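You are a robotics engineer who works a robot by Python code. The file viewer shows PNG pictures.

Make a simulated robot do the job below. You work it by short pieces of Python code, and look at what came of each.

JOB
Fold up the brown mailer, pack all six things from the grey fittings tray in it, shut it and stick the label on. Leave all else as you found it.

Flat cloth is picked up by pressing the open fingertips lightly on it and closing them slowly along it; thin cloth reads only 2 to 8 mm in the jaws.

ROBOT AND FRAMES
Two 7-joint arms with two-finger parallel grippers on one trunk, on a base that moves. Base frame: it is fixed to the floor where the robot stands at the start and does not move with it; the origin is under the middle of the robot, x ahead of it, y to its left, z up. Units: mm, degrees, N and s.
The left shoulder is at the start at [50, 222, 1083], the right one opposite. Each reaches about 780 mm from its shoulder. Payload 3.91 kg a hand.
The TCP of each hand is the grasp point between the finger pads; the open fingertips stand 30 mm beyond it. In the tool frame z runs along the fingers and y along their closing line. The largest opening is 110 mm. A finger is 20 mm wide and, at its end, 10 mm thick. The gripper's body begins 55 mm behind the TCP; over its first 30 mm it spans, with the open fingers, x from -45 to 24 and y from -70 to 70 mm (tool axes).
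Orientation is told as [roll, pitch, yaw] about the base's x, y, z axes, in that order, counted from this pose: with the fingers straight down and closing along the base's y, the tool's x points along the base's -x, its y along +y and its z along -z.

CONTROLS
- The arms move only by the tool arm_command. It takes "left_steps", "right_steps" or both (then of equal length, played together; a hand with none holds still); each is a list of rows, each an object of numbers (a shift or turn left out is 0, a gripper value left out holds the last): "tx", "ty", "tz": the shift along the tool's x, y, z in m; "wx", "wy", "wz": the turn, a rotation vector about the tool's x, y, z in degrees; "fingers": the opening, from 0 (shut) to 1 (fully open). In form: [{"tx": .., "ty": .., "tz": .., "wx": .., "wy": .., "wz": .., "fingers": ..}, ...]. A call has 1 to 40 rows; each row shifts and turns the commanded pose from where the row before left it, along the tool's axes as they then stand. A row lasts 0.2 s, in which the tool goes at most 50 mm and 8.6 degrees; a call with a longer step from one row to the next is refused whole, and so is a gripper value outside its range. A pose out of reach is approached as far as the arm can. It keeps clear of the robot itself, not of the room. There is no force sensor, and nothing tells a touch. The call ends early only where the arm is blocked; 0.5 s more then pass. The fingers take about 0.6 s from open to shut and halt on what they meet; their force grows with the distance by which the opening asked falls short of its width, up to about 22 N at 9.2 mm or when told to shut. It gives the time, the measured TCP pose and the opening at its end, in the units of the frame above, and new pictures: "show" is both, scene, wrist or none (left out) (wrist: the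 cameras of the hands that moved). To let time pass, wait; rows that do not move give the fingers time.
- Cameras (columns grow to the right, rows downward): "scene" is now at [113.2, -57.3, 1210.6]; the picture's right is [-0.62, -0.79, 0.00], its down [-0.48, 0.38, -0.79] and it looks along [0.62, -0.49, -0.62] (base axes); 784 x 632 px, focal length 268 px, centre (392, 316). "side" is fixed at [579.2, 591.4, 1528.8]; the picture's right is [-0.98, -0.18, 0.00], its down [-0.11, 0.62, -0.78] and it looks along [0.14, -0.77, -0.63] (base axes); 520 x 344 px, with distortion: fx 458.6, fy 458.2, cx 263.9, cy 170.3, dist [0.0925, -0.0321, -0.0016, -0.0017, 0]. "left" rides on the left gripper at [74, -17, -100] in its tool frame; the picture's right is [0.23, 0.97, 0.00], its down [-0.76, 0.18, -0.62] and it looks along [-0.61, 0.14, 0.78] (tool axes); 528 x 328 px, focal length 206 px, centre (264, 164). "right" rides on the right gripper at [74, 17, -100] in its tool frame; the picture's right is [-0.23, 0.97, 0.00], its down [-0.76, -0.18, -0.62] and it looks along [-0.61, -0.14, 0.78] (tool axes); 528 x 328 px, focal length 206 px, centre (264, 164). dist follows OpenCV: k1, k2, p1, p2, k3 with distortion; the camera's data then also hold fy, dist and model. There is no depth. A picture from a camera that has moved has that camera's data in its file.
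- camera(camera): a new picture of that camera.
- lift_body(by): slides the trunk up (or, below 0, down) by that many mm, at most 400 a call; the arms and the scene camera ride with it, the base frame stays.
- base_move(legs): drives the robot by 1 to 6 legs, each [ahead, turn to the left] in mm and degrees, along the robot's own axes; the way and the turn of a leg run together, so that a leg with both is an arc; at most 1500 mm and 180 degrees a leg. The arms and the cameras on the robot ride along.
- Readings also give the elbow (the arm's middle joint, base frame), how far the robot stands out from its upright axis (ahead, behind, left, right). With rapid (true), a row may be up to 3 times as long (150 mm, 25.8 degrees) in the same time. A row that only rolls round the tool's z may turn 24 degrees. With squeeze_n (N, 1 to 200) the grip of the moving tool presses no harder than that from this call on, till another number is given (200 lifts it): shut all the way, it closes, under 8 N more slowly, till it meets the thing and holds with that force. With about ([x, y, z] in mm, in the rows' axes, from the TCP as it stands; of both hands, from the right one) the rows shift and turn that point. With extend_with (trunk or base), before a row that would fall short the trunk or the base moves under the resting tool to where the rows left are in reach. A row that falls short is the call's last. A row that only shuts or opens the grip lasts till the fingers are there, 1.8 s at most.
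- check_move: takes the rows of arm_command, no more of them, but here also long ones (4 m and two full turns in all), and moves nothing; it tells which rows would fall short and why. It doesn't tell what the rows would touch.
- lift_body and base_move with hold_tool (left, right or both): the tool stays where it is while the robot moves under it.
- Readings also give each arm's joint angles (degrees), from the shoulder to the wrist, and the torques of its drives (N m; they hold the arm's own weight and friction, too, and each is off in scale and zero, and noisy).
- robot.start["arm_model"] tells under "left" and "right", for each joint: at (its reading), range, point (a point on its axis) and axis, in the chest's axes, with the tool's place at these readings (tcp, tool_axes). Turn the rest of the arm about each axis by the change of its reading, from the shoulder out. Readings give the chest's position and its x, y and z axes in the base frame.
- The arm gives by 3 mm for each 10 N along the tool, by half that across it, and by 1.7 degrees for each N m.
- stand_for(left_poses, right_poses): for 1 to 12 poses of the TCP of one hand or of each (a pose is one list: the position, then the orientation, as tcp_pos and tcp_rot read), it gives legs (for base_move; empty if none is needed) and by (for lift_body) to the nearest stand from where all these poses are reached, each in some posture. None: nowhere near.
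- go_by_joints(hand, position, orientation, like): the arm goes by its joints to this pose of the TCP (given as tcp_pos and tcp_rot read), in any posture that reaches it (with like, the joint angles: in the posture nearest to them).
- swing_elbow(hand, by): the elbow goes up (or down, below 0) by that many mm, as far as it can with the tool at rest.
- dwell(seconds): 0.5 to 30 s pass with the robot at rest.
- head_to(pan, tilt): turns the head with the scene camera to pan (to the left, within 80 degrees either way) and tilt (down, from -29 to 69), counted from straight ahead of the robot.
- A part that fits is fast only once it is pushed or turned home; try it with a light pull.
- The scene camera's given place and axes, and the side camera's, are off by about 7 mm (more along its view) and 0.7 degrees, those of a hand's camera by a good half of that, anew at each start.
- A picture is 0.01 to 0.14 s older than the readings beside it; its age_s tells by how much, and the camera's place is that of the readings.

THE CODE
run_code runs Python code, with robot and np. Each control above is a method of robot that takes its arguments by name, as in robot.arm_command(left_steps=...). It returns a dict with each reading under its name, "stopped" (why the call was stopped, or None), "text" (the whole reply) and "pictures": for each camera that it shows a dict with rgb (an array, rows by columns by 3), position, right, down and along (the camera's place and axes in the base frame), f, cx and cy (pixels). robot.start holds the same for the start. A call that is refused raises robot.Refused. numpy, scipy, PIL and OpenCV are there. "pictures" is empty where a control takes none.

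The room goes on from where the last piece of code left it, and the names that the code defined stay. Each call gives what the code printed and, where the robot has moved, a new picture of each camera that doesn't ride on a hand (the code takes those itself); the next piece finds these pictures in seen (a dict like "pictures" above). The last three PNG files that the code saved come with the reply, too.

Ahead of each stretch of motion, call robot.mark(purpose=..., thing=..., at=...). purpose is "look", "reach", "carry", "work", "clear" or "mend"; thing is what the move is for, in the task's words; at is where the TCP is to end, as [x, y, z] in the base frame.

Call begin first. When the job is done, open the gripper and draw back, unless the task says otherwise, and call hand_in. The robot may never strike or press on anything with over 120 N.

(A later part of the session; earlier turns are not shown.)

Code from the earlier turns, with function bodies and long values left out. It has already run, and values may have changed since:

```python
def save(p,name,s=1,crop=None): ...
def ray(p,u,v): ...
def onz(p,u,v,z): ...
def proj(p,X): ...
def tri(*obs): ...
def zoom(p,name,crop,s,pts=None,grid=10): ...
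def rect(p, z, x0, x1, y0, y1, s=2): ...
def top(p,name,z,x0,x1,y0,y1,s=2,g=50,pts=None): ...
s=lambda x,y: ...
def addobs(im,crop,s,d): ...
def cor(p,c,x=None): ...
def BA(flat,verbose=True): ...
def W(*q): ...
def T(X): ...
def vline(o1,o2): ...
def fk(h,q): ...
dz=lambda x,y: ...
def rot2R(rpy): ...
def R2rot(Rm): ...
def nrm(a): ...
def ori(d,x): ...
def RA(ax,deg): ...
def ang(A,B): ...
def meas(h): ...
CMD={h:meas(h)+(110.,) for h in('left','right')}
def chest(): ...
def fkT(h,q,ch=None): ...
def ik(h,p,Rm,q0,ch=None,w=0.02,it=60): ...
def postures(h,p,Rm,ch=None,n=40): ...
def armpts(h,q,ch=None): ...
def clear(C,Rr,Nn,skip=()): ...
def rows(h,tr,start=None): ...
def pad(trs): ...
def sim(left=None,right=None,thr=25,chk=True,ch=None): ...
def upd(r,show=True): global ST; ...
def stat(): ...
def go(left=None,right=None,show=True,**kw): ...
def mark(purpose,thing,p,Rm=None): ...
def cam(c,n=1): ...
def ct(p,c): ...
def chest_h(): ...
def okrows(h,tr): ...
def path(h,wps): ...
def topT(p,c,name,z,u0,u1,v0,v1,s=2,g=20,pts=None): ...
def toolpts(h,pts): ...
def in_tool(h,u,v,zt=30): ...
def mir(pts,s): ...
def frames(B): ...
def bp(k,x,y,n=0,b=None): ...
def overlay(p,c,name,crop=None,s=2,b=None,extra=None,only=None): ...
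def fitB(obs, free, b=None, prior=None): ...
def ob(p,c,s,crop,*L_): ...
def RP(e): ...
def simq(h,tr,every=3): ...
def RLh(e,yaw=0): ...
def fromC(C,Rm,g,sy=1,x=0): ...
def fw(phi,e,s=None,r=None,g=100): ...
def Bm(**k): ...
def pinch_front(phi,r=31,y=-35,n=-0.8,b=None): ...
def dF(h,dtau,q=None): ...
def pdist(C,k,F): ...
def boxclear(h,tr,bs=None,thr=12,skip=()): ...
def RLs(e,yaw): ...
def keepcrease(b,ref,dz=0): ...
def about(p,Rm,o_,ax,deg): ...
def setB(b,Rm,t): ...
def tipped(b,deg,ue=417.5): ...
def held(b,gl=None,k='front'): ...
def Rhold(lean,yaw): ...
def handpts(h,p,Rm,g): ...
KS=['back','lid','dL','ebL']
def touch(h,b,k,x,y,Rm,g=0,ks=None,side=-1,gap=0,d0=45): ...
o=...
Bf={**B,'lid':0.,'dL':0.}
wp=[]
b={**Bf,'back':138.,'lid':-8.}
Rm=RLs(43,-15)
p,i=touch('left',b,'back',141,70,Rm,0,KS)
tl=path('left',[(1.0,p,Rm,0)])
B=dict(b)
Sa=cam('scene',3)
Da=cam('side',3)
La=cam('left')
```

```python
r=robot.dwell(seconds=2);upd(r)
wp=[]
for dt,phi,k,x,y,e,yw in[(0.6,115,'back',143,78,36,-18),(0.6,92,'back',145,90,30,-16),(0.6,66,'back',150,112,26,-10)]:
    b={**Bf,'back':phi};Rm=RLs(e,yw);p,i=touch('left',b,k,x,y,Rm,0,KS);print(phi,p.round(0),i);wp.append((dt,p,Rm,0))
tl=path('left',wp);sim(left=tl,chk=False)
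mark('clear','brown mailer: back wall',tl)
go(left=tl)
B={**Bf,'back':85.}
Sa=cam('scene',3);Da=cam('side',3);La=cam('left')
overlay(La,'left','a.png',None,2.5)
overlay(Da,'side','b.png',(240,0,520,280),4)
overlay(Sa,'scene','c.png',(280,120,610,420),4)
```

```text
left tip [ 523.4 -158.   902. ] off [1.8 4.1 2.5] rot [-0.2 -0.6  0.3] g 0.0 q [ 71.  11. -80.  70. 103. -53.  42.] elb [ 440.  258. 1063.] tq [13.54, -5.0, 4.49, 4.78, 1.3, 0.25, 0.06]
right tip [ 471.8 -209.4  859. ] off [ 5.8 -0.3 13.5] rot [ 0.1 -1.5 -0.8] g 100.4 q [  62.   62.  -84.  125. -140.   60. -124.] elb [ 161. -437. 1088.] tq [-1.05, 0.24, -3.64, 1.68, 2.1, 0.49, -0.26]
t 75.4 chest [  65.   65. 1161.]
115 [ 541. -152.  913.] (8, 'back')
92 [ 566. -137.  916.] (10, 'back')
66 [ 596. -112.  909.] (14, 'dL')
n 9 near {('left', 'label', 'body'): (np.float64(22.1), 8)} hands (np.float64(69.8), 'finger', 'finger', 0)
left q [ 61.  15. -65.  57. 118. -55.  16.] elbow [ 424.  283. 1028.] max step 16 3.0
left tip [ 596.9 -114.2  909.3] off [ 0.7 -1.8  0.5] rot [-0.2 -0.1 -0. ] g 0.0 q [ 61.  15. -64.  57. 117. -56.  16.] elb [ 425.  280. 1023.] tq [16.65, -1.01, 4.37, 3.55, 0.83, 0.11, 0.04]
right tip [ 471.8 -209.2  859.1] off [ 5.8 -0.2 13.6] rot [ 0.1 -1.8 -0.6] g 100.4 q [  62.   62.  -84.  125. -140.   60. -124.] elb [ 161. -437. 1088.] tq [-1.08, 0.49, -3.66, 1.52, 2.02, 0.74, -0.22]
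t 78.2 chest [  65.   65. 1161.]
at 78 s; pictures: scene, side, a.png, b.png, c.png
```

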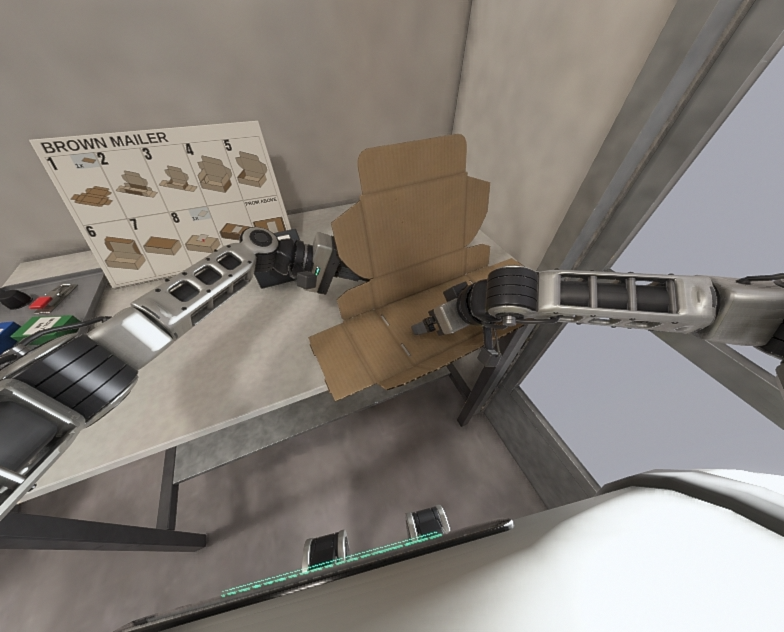

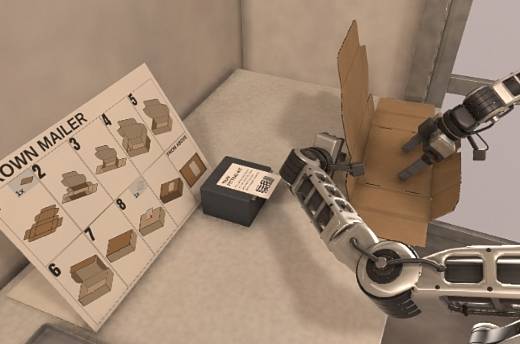

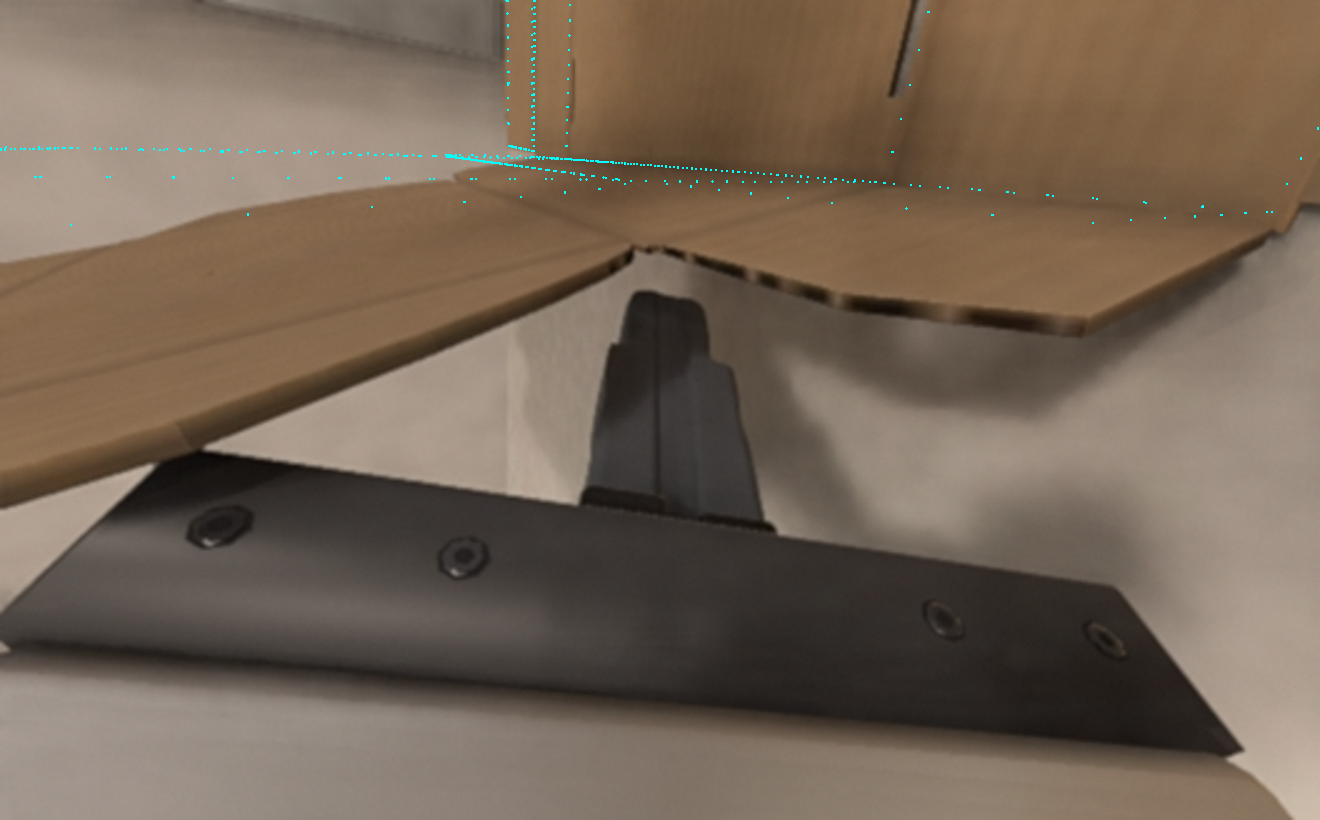

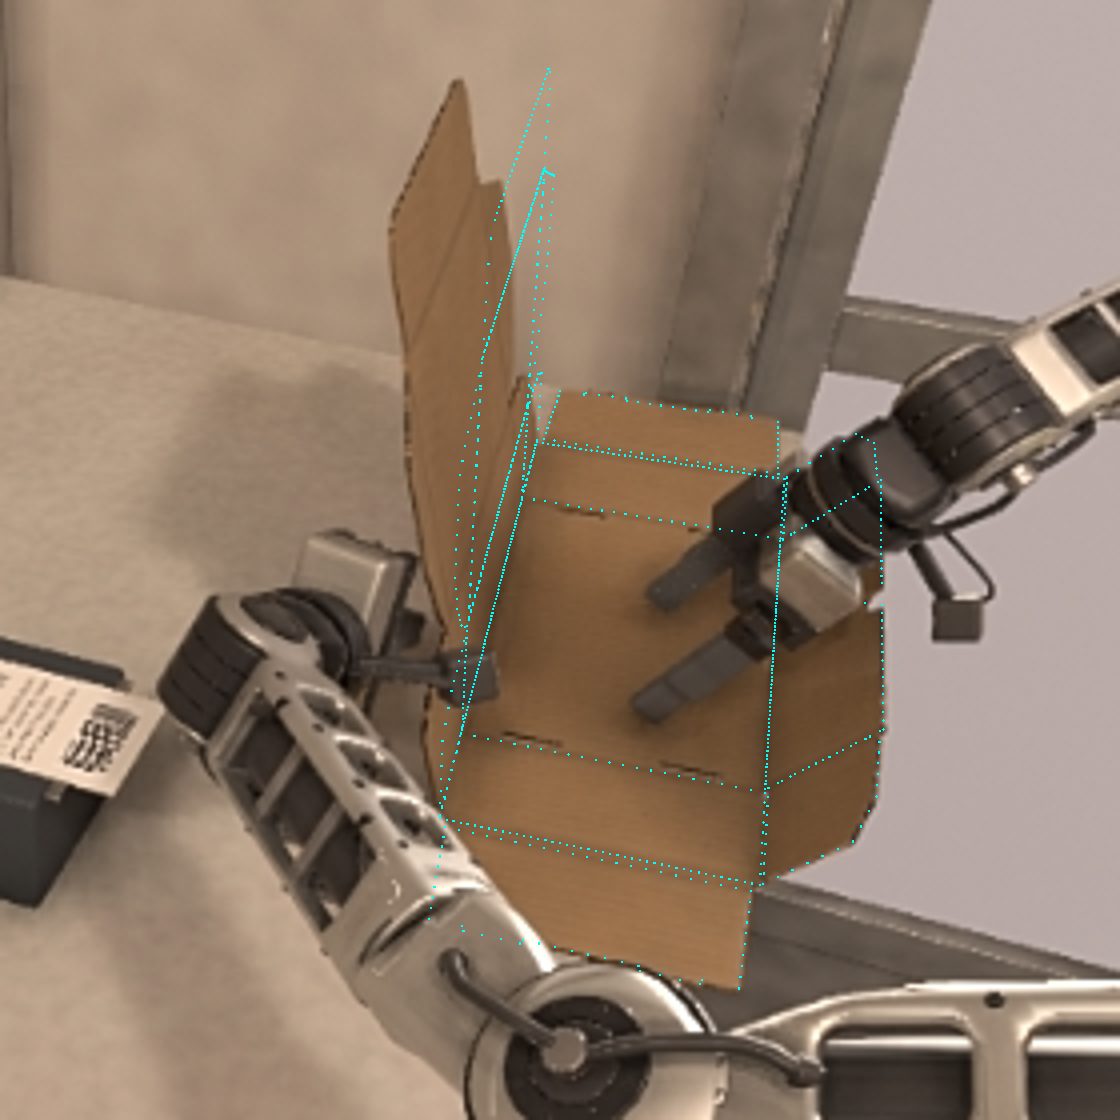

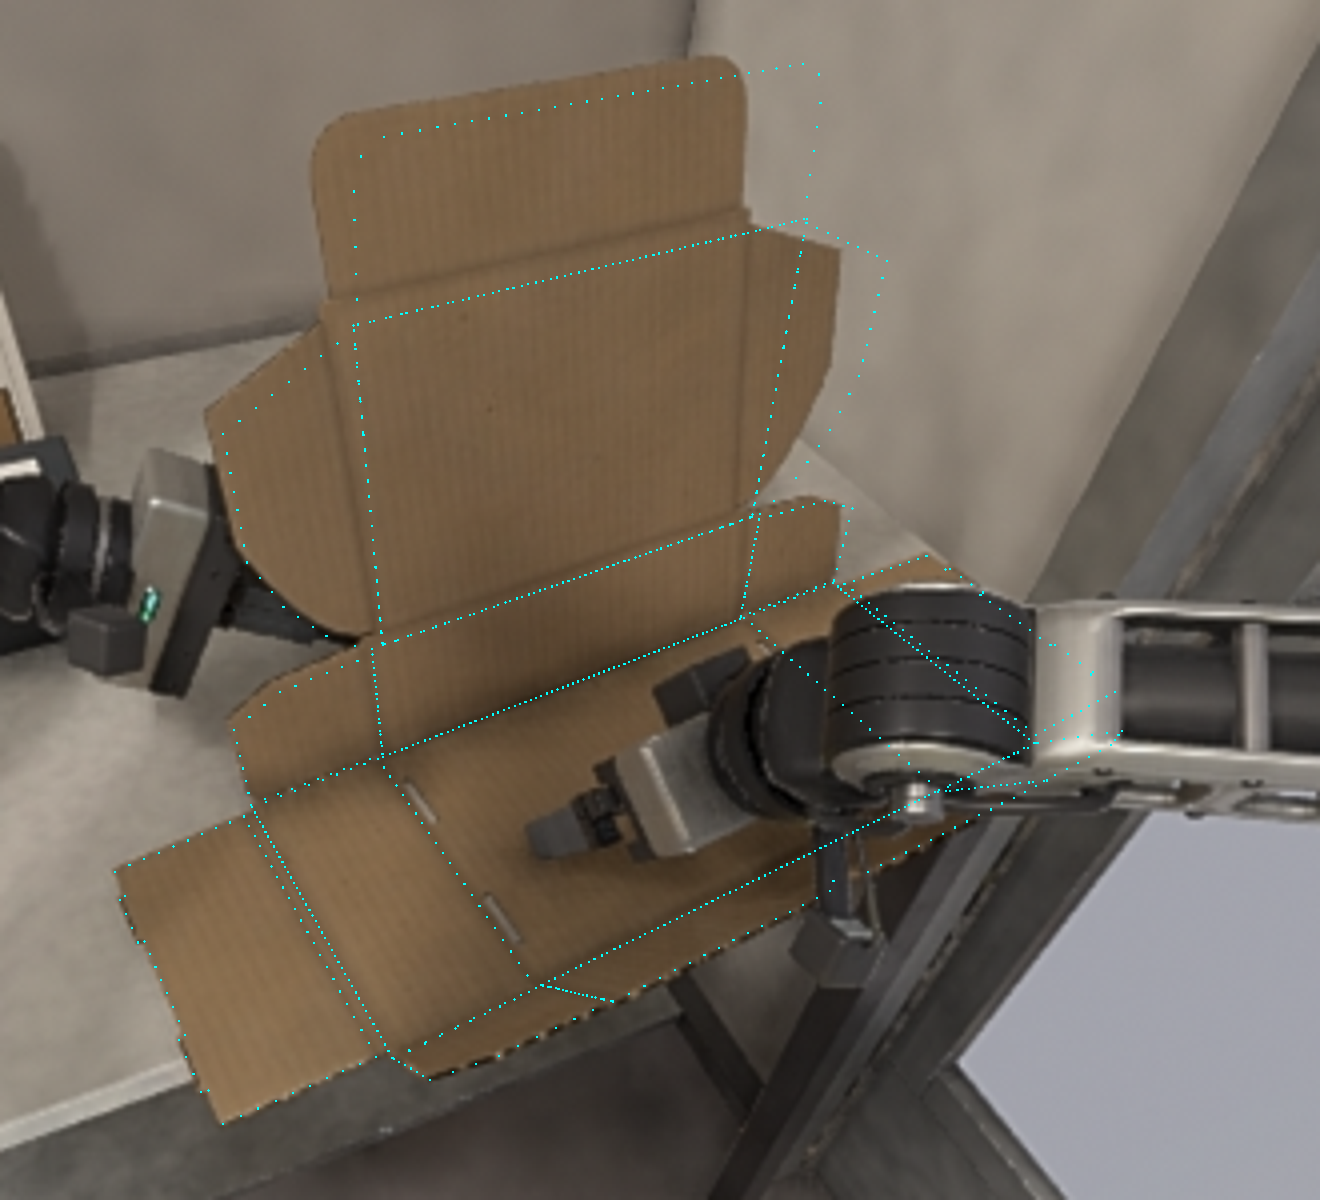

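```python
o=ob(Sa,'scene',4,(280,120),(221,1124,'inL',-75,278),(113,868,'inL',75,278),(430,1078,'efL',-136,202),(840,248,'dR',284,-180),(204,412,'dL',284,180),(366,637,'back',155.5,120),(227,722,'ebL',136,202),(840,503,'ebR',136,-202),(750,208,'lid',314,-119),(323,303,'lid',314,119))
o+=ob(Da,'side',4,(240,0),(741,990,'inL',-75,278),(500,180,'dR',284,-180),(460,78,'tuck',376,-104))
o+=ob(La,'left',2.5,(0,0),(1086,320,'ebL',136,202),(636,245,'back',155.5,120),(453,178,'ebR',136,-202))
B=fitB(o,['u','v','yaw','front','back','lid','dL','tuck'],prior=dict(dL=.05,tuck=.05))
boxclear('left',[(meas('left')[0],meas('left')[1],0)],thr=25)
```

```text
{'u': 486.3, 'v': -234.3, 'yaw': 6.2, 'front': 49.9, 'back': 75.1, 'lid': 2.8, 'dL': 8.4, 'tuck': -5.5} res [0.2 1.3 0.8 0.7 1.4 0.6 1.  1.4 0.7 2.2 0.6 0.4 0.2 1.1 2.5 4.4]
left vs box {('back', 'finger'): (14.2, 0), ('lid', 'finger'): (14.5, 0), ('ebL', 'finger'): (16.8, 0), ('dL', 'finger'): (15.6, 0), ('dL', 'body'): (4.6, 0)}
at 78 s; pictures: none, as the robot has not moved
```

```python
Rm=RLs(38,-8);p,i=touch('left',Bm(back=66.),'ebL',124,182,Rm,0,['ebL'],gap=3);print(p,i)
tl=path('left',[(1.2,p,Rm,0)]);sim(left=tl,chk=False);boxclear('left',tl)
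mark('reach','brown mailer: left back ear',tl)
go(left=tl)
Sa=cam('scene',3);Da=cam('side',3)
overlay(Da,'side','b.png',(240,0,520,280),4)
overlay(Sa,'scene','c.png',(280,120,610,420),4)
```

```text
[582.04 -40.84 883.84] (17, 'ebL')
n 6 near {('left', 'label', 'body'): (np.float64(24.1), 0)} hands (np.float64(141.4), 'finger', 'finger', 0)
left q [ 62.  29. -71.  74. 109. -54.  30.] elbow [ 419.  350. 1040.] max step 16 2.7
left vs box {('dL', 'body'): (4.1, 0)}
left tip [581.5 -42.7 885.2] off [-0.5 -1.8  1.4] rot [-0.2 -0.1 -0.1] g 0.0 q [ 62.  29. -72.  74. 109. -54.  30.] elb [ 418.  350. 1038.] tq [13.98, 1.05, 5.66, 2.97, 0.65, 0.23, -0.02]
right tip [ 471.8 -209.2  859.1] off [ 5.8 -0.1 13.6] rot [ 0.2 -1.8 -0.5] g 100.4 q [  62.   62.  -85.  125. -140.   60. -124.] elb [ 161. -437. 1088.] tq [-1.09, 0.46, -3.7, 1.51, 2.01, 0.76, -0.23]
t 79.8 chest [  65.   65. 1161.]
at 80 s; pictures: scene, side, b.png, c.png
```

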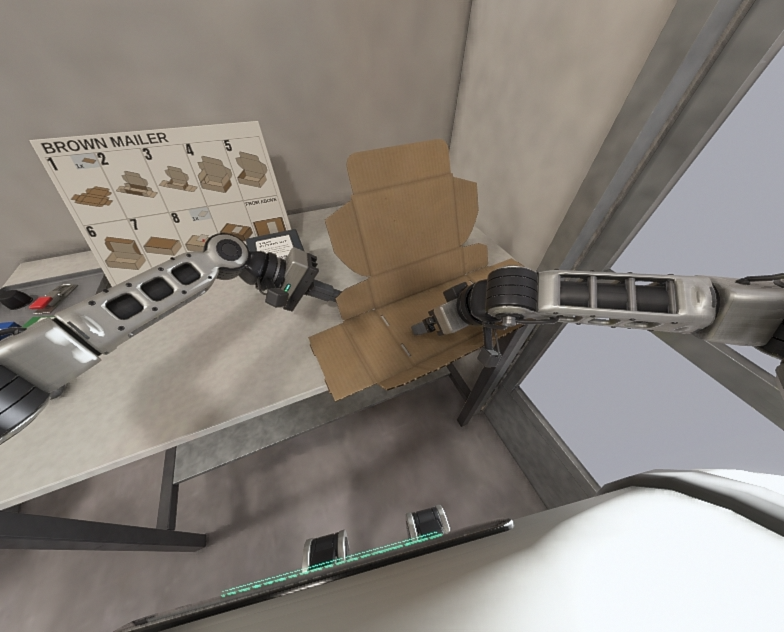

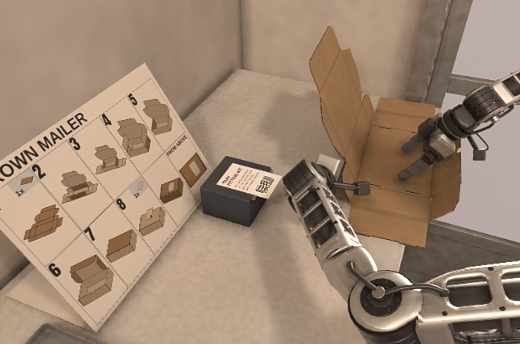

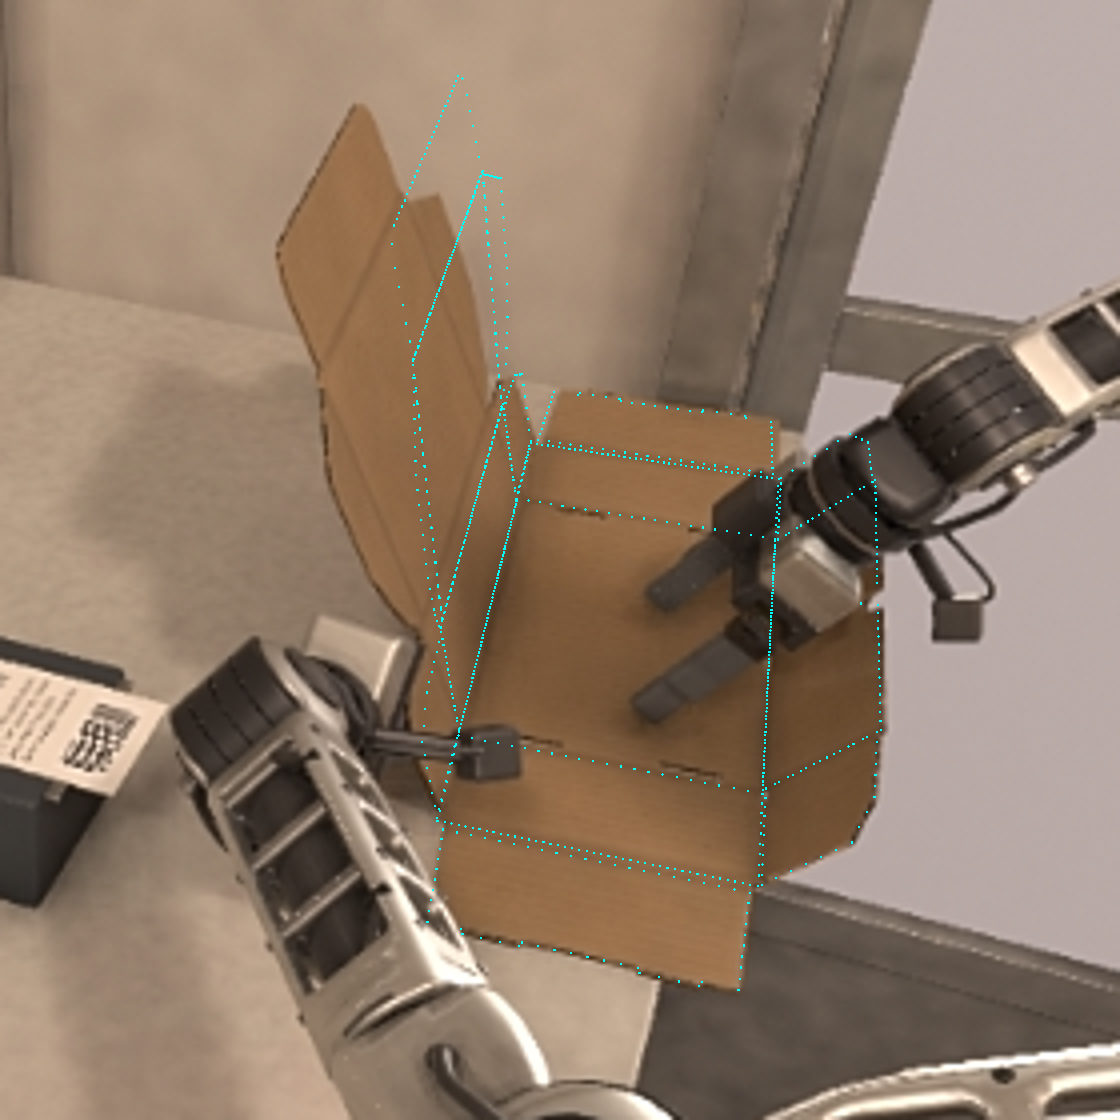

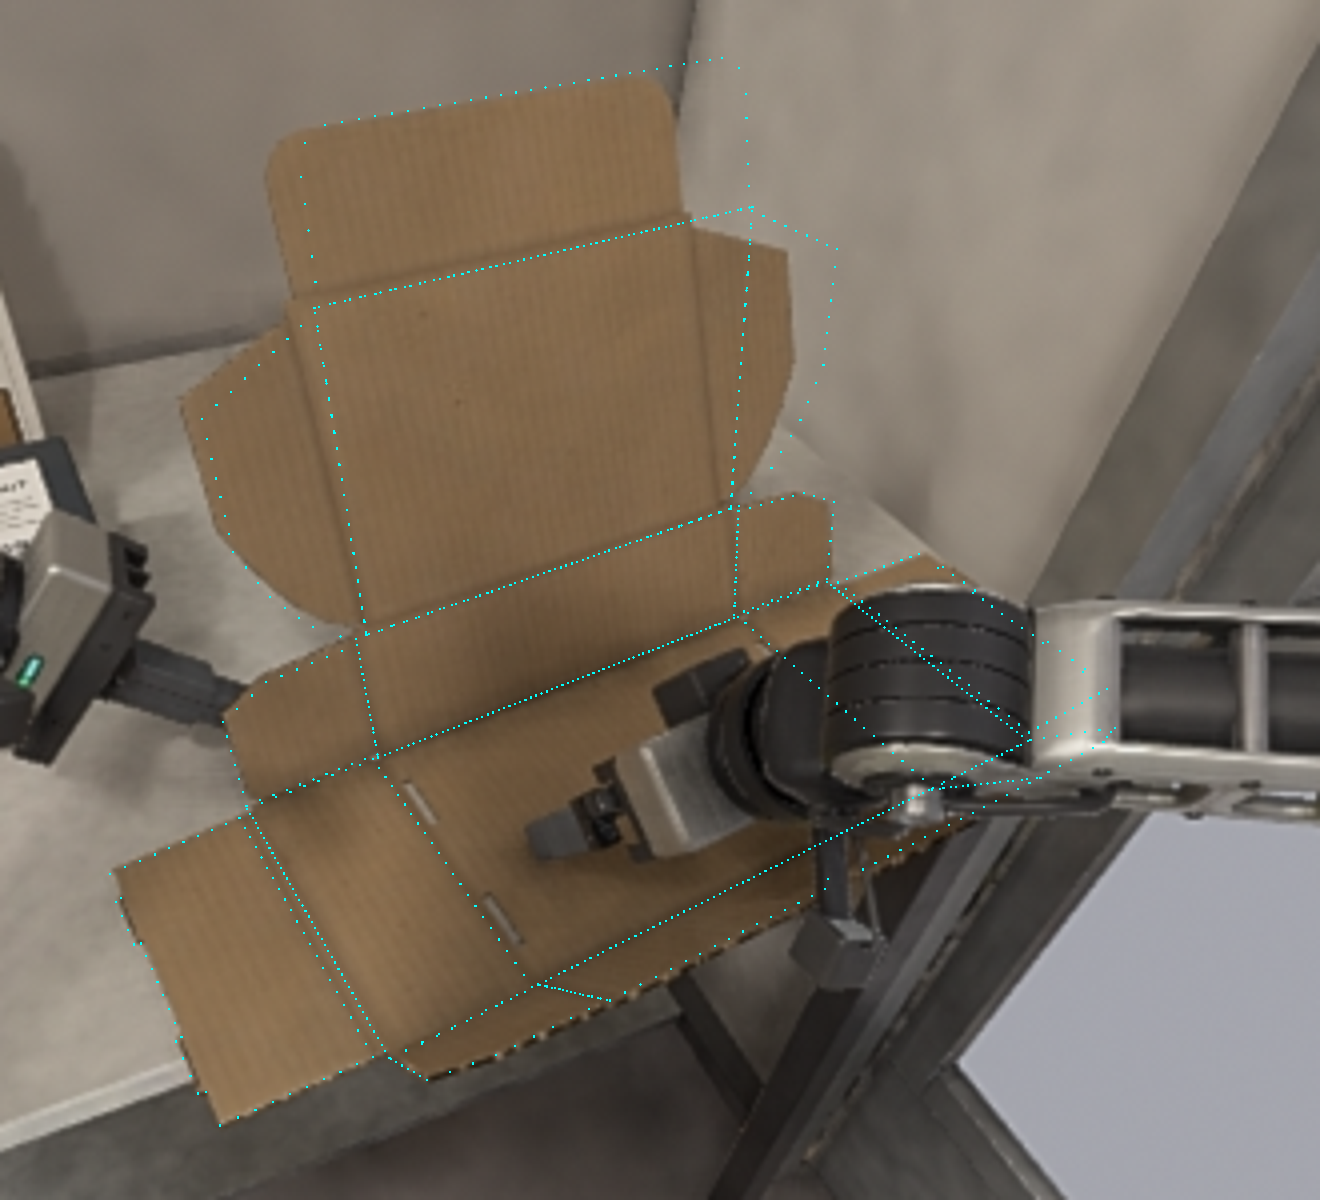

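```python
o=ob(Sa,'scene',4,(280,120),(221,1124,'inL',-75,278),(113,868,'inL',75,278),(430,1078,'efL',-136,202),(788,251,'dR',284,-180),(179,400,'dL',284,180),(357,630,'back',155.5,120),(222,713,'ebL',136,202),(690,212,'lid',314,-119),(288,298,'lid',314,119))
o+=ob(Da,'side',4,(240,0),(741,990,'inL',-75,278),(440,195,'dR',284,-180),(358,102,'tuck',376,-104),(856,842,'efL',-136,202),(558,390,'inR',75,-278))
B=fitB(o,['u','v','yaw','front','back','lid','dL','tuck'],prior=dict(dL=.05,tuck=.05))
boxclear('left',[(meas('left')[0],meas('left')[1],0)],thr=25)
GL=np.array([-82-35.5,36,-1.0])
p,Rm,_=CMD['right']
pg,Rg=held(Bm(front=56.))
tr=path('right',[(0.7,p+[-10,0,40],Rm,90),(2.4,pg-62*Rg[:,2]+[8,0,8],Rg,46),(0.8,pg,Rg,40),(0.8,pg,Rg,0)])
simq('right',tr,4);sim(right=tr);boxclear('right',tr[:-5],skip=['base'])
```

```text
{'u': 484.5, 'v': -236.0, 'yaw': 5.8, 'front': 49.8, 'back': 63.4, 'lid': 1.7, 'dL': 7.6, 'tuck': -5.2} res [0.4 1.  0.5 0.3 0.2 0.5 0.2 1.4 1.7 0.6 0.9 0.2 0.8 0.5]
left vs box {('ebL', 'finger'): (2.5, 0)}
right slowed 1.43
0 [ 465. -209.  851.] [  62.   62.  -85.  124. -139.   59. -125.] elb [ 160. -438. 1088.] 0.0
4 [ 456. -209.  885.] [  65.   64.  -83.  129. -134.   63. -126.] elb [ 153. -443. 1102.] 0.0
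8 [ 436. -210.  904.] [  65.   68.  -80.  134. -132.   66. -114.] elb [ 136. -449. 1110.] 0.0
12 [ 404. -211.  921.] [  62.   73.  -76.  142. -132.   68.  -85.] elb [ 109. -455. 1118.] 0.0
16 [ 373. -213.  934.] [  58.   79.  -70.  144. -131.   68.  -53.] elb [  79. -459. 1128.] 38.1
20 [ 354. -214.  941.] [  50.   84.  -62.  144. -130.   68.  -34.] elb [  55. -460. 1138.] 72.3
24 [ 363. -213.  916.] [  40.   79.  -58.  144. -137.   68.  -33.] elb [  67. -457. 1114.] 47.2
28 [ 379. -211.  882.] [  36.   74.  -61.  144. -145.   67.  -33.] elb [  81. -451. 1086.] 2.4
32 [ 379. -211.  882.] [  36.   74.  -60.  144. -145.   67.  -33.] elb [  81. -451. 1086.] 2.4
33 [ 379. -211.  882.] [  36.   74.  -60.  144. -145.   67.  -33.] elb [  81. -451. 1086.] 2.4
n 34 near {('right', 'table', 'finger'): (np.float64(-3.0), 0), ('right', 'IK'): (2, 33)} hands (np.float64(158.3), 'finger', 'finger', 0)
right q [  36.   74.  -60.  144. -145.   67.  -33.] elbow [  81. -451. 1086.] max step 17 8.3
right hand would fall short: row 15, 16, 17, 18, 19, 20, 22 (row 15: joint 4 at its end (1 is at the shoulder); short by 9.0 mm and 8.0 degrees; the last pose is in reach with the trunk moved by 50.0 mm; with extend_with the robot looks for a place from which the rows are in reach)
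right vs box {('front', 'cam'): (11.5, 0), ('front', 'finger'): (2.4, 14)}
at 80 s; pictures: scene, side
```

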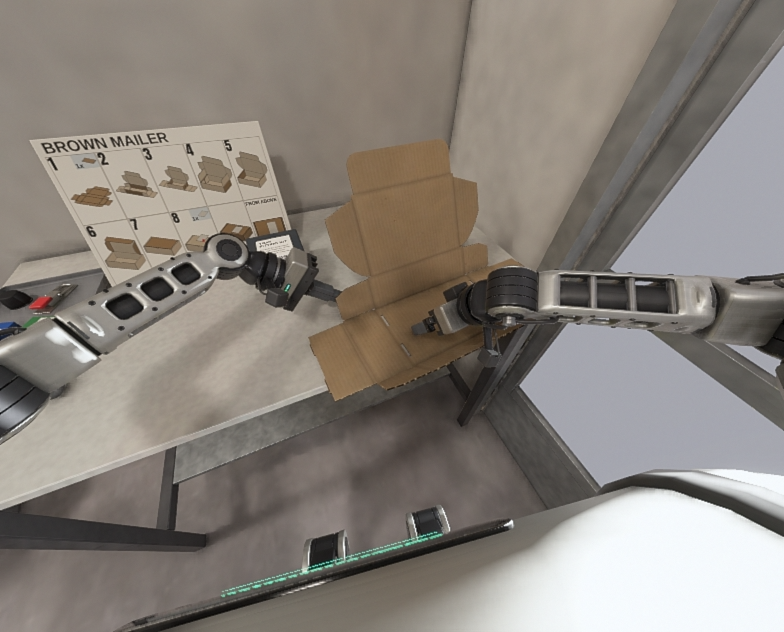

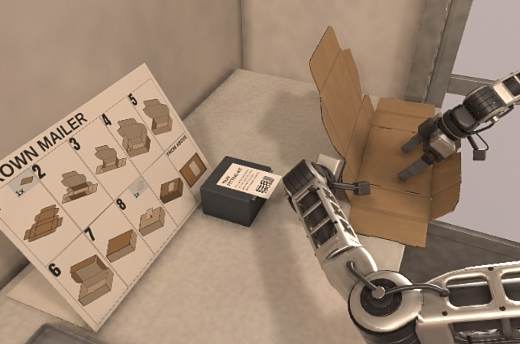

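```python
Rm=RLs(34,4);p,i=touch('left',Bm(back=42.),'ebL',132,186,Rm,0,['ebL'],gap=2);print(p,i)
tl=path('left',[(1.0,p,Rm,0)]);sim(left=tl,chk=False,thr=40);boxclear('left',tl[-1:],thr=40)
mark('look','brown mailer: back wall',tl)
go(left=tl)
Sa=cam('scene',3);Da=cam('side',3)
overlay(Da,'side','b.png',(240,0,520,280),4)
overlay(Sa,'scene','c.png',(280,120,610,420),4)
```

```text
[601.05 -37.32 867.88] (24, 'ebL')
n 5 near {('left', 'table', 'finger'): (np.float64(11.5), 4), ('left', 'table', 'body'): (np.float64(11.3), 4)} hands (np.float64(160.0), 'finger', 'finger', 0)
left q [ 58.  32. -72.  78. 105. -41.  37.] elbow [ 407.  366. 1027.] max step 6 3.3
left vs box {('ebL', 'finger'): (22.5, 0)}
left tip [601.3 -37.5 867.4] off [ 0.3 -0.1 -0.4] rot [ 0.2 -0.1  0.1] g 0.0 q [ 58.  32. -71.  78. 104. -42.  38.] elb [ 409.  367. 1026.] tq [14.49, 0.63, 5.56, 2.88, 0.56, 0.47, 0.04]
right tip [ 471.8 -209.2  859.1] off [ 5.8 -0.2 13.6] rot [ 0.1 -1.8 -0.6] g 100.4 q [  62.   62.  -85.  125. -140.   60. -124.] elb [ 161. -437. 1088.] tq [-0.95, 0.72, -3.65, 1.51, 2.06, 0.61, -0.26]
t 81.9 chest [  65.   65. 1161.]
at 82 s; pictures: scene, side, b.png, c.png
```

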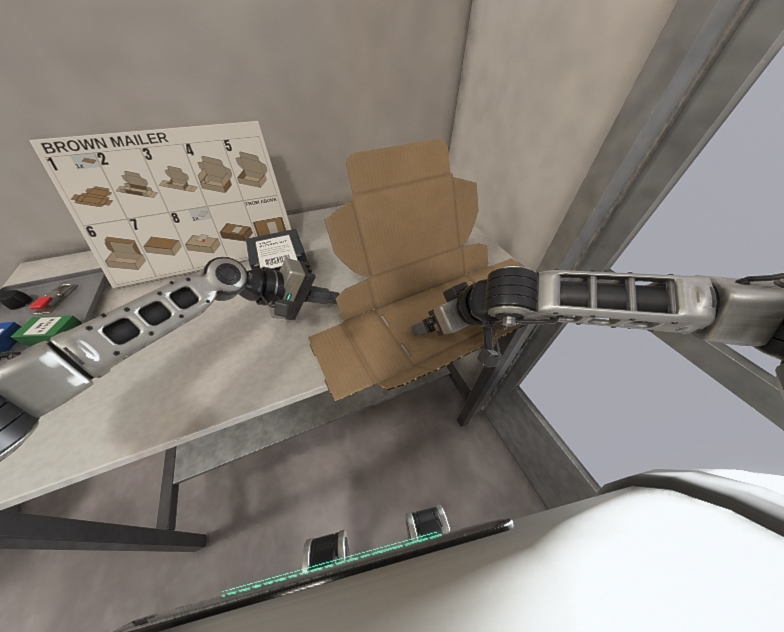

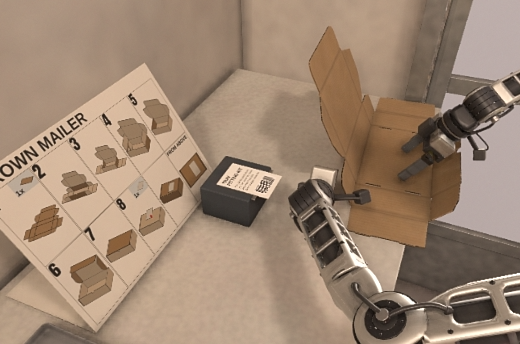

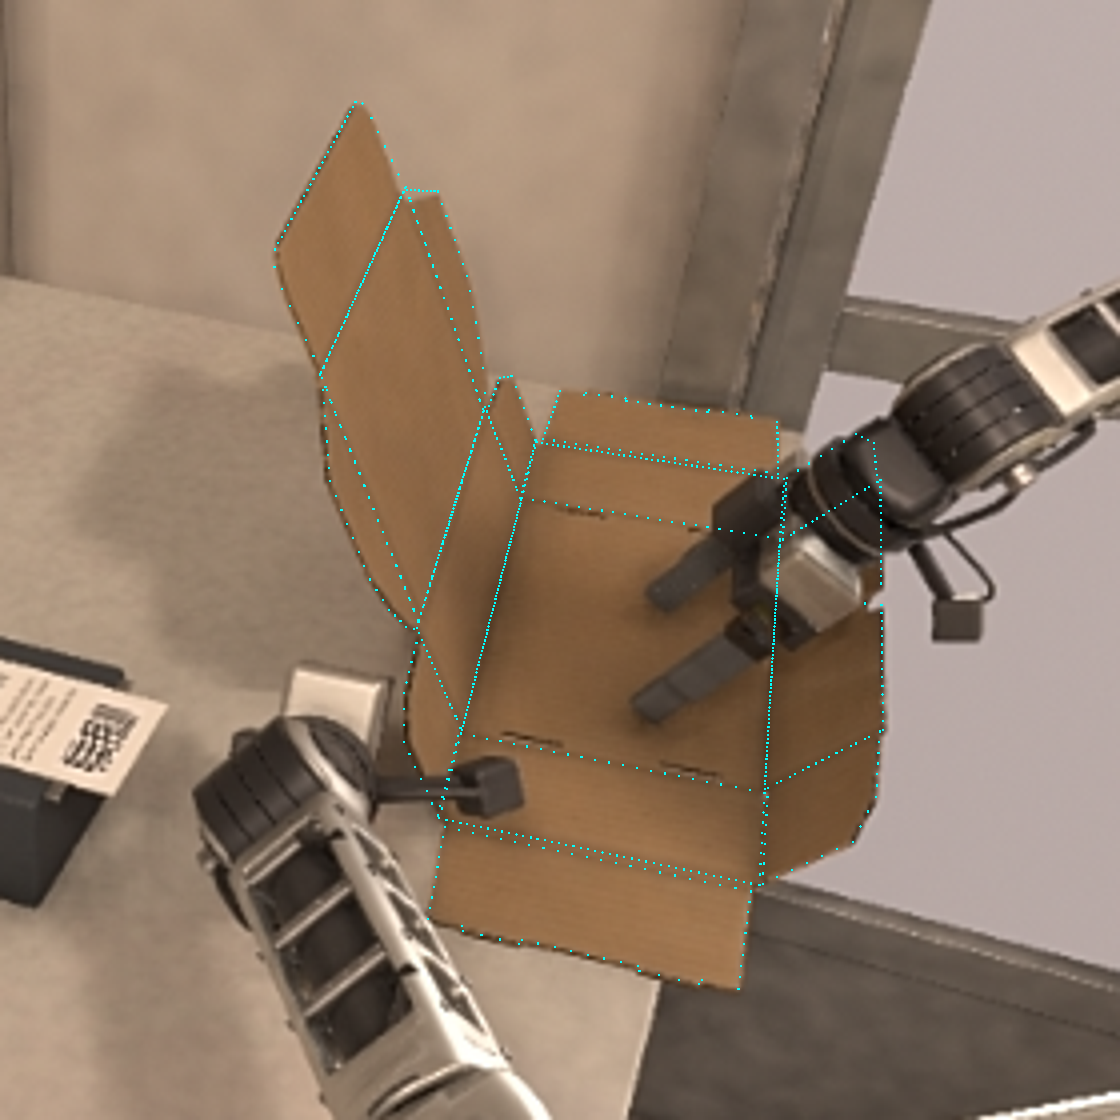

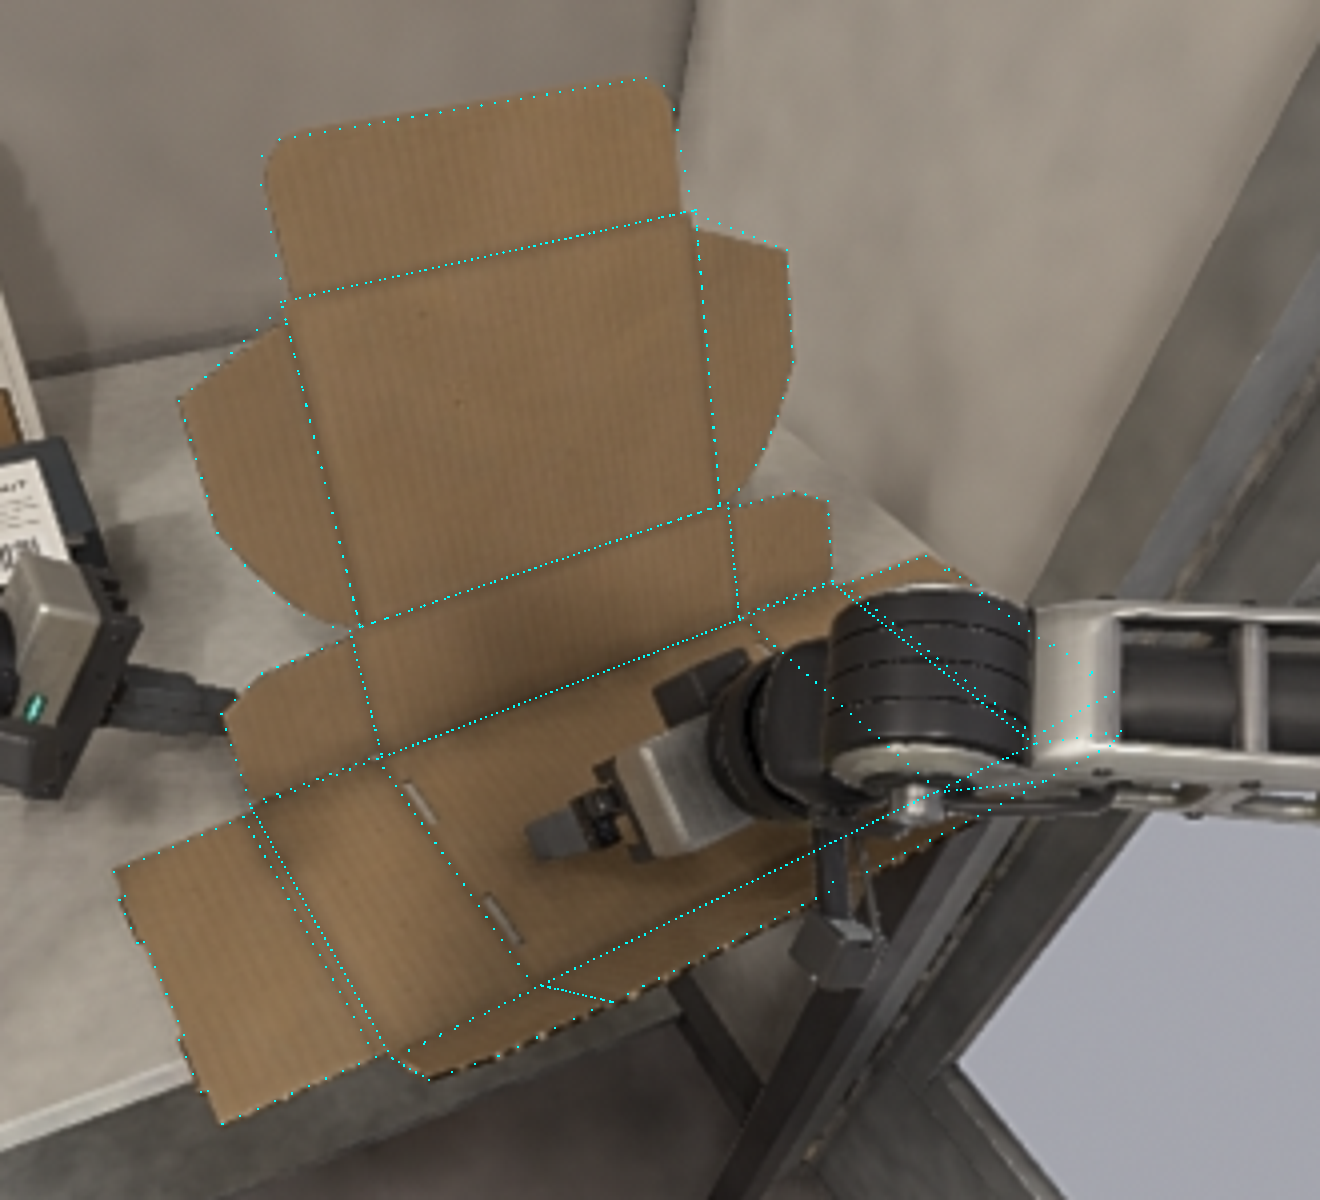

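```python
GL=np.array([-82-35.5,-48,-1.0])
p,Rm,_=CMD['right']
pg,Rg=held(Bm(front=72.))
tr=path('right',[(0.6,p+[-6,0,42],Rm,90),(2.2,pg-50*Rg[:,2]+[0,0,0],Rg,76),(0.7,pg,Rg,70),(0.9,pg,Rg,0),(0.3,pg,Rg,0)])
simq('right',tr,4);sim(right=tr);boxclear('right',tr[:-8],skip=['base'])
```

```text
right slowed 1.59
0 [ 465. -209.  851.] [  62.   62.  -85.  124. -139.   60. -125.] elb [ 160. -438. 1088.] 0.0
4 [ 460. -209.  888.] [  66.   64.  -83.  129. -133.   64. -126.] elb [ 155. -443. 1103.] 0.0
8 [ 445. -221.  905.] [  67.   67.  -80.  132. -130.   67. -116.] elb [ 143. -448. 1111.] 0.0
12 [ 421. -247.  919.] [  67.   71.  -76.  133. -122.   73.  -93.] elb [ 121. -454. 1121.] 0.0
16 [ 397. -274.  928.] [  67.   77.  -72.  133. -111.   75.  -71.] elb [  95. -459. 1134.] 0.0
20 [ 382. -293.  934.] [  67.   81.  -70.  131. -104.   75.  -58.] elb [  74. -461. 1143.] 0.0
24 [ 386. -294.  916.] [  65.   80.  -72.  130. -107.   73.  -57.] elb [  78. -460. 1138.] 0.0
28 [ 396. -293.  886.] [  62.   78.  -74.  127. -111.   69.  -56.] elb [  89. -459. 1128.] 0.0
32 [ 396. -293.  886.] [  62.   78.  -74.  127. -111.   69.  -56.] elb [  89. -459. 1128.] 0.0
36 [ 396. -293.  886.] [  62.   78.  -74.  127. -111.   69.  -56.] elb [  89. -459. 1128.] 0.0
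37 [ 396. -293.  886.] [  62.   78.  -74.  127. -111.   69.  -56.] elb [  89. -459. 1128.] 0.0
n 38 near {('right', 'table', 'finger'): (np.float64(-2.3), 0)} hands (np.float64(171.3), 'finger', 'finger', 0)
right q [  62.   78.  -74.  127. -111.   69.  -56.] elbow [  89. -459. 1128.] max step 13 8.2
every row is in reach
right vs box {('front', 'cam'): (11.5, 0), ('front', 'finger'): (1.7, 29)}
at 82 s; pictures: scene, side
```

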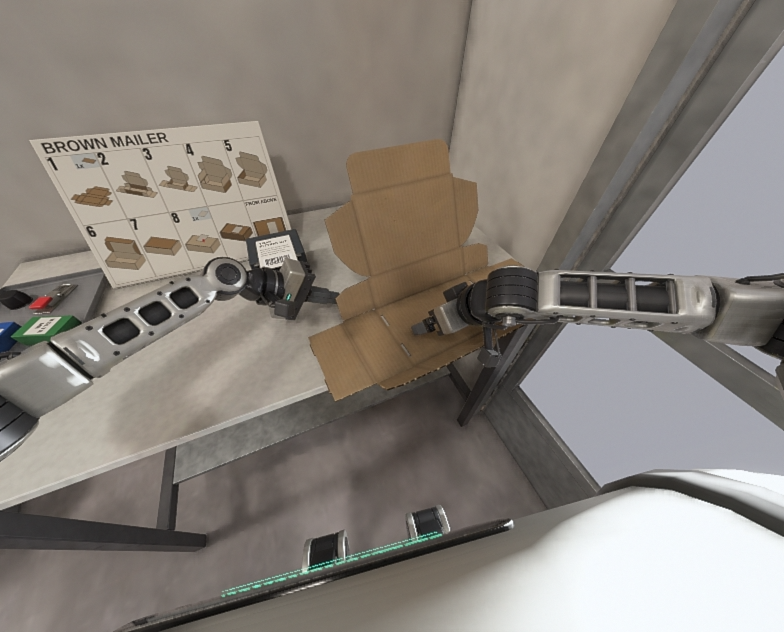

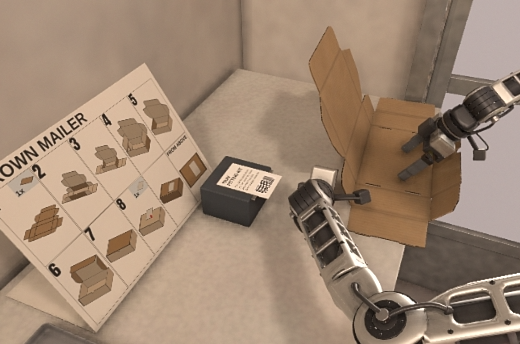

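```python
p2,R2_=held(Bm(front=55.))
pg,Rg=held(Bm(front=66.))
tr=path('right',[(0.6,p+[-6,0,42],Rm,90),(2.2,pg-48*Rg[:,2]+[-4,0,0],Rg,70),(0.7,p2+[0,0,1],R2_,40),(0.6,p2,R2_,0),(0.3,p2,R2_,0)])
RmL=RLs(26,-8);pL,i=touch('left',B,'back',147,108,RmL,0,KS,gap=6);print(pL,i)
tl=path('left',[(0.8,(CMD['left'][0]*.6+pL*.4)+[4,0,6],RLs(30,0),0),(1.0,pL,RmL,0)])
sim(tl,tr);boxclear('right',tr[:-7],skip=['base']);boxclear('left',tl)
```

```text
right slowed 1.56
[ 602.89 -115.53  901.73] (20, 'dL')
n 35 near {('left', 'table', 'finger'): (np.float64(14.8), 0), ('left', 'table', 'body'): (np.float64(13.3), 0), ('right', 'table', 'finger'): (np.float64(-2.1), 0), ('left', 'label', 'body'): (np.float64(21.8), 7)} hands (np.float64(151.4), 'finger', 'finger', 7)
left q [ 60.  14. -64.  56. 116. -54.  17.] elbow [ 422.  278. 1023.] max step 12 2.2
right q [  55.   90.  -80.  136. -134.   45.  -45.] elbow [  33. -459. 1152.] max step 13 8.1
every row is in reach
right vs box {('front', 'cam'): (11.6, 0), ('front', 'finger'): (-1.2, 14)}
left vs box {('dL', 'body'): (-8.0, 8), ('back', 'finger'): (9.1, 8), ('lid', 'finger'): (9.2, 8), ('ebL', 'finger'): (10.4, 8), ('dL', 'finger'): (8.5, 8)}
at 82 s; pictures: scene, side
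```

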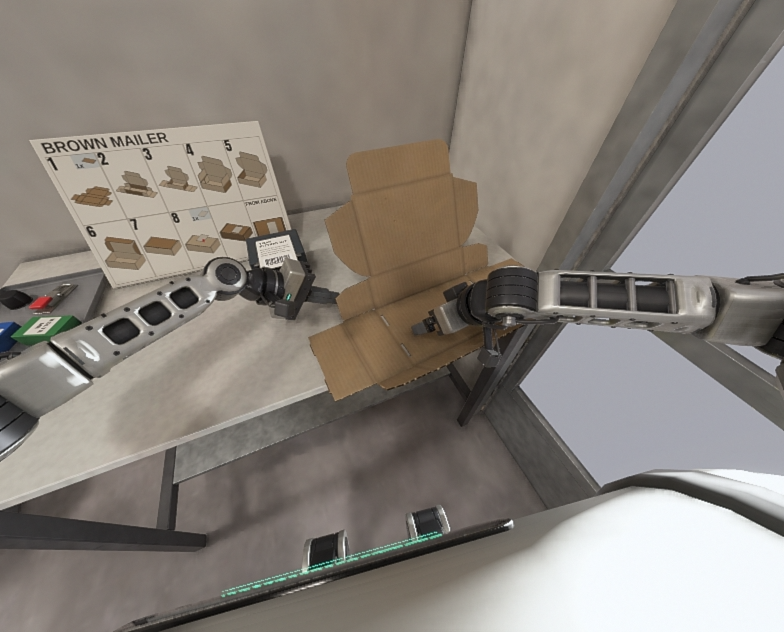

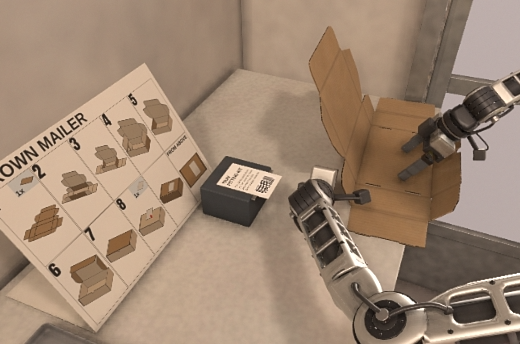

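```python
tr=path('right',[(0.7,p+[-10,0,62],Rm,90),(2.1,pg-52*Rg[:,2]+[-4,0,2],Rg,70),(0.7,p2+[0,0,1],R2_,40),(0.6,p2,R2_,0),(0.3,p2,R2_,0)])
boxclear('right',tr[:-7],skip=['base']);sim(right=tr)
```

```text
right slowed 1.61
right vs box {('front', 'finger'): (6.5, 15)}
n 36 near {('right', 'table', 'finger'): (np.float64(-0.8), 0)} hands (np.float64(171.2), 'finger', 'finger', 0)
right q [  56.   90.  -81.  136. -134.   45.  -45.] elbow [  33. -459. 1152.] max step 14 8.3
every row is in reach
at 82 s; pictures: scene, side
```

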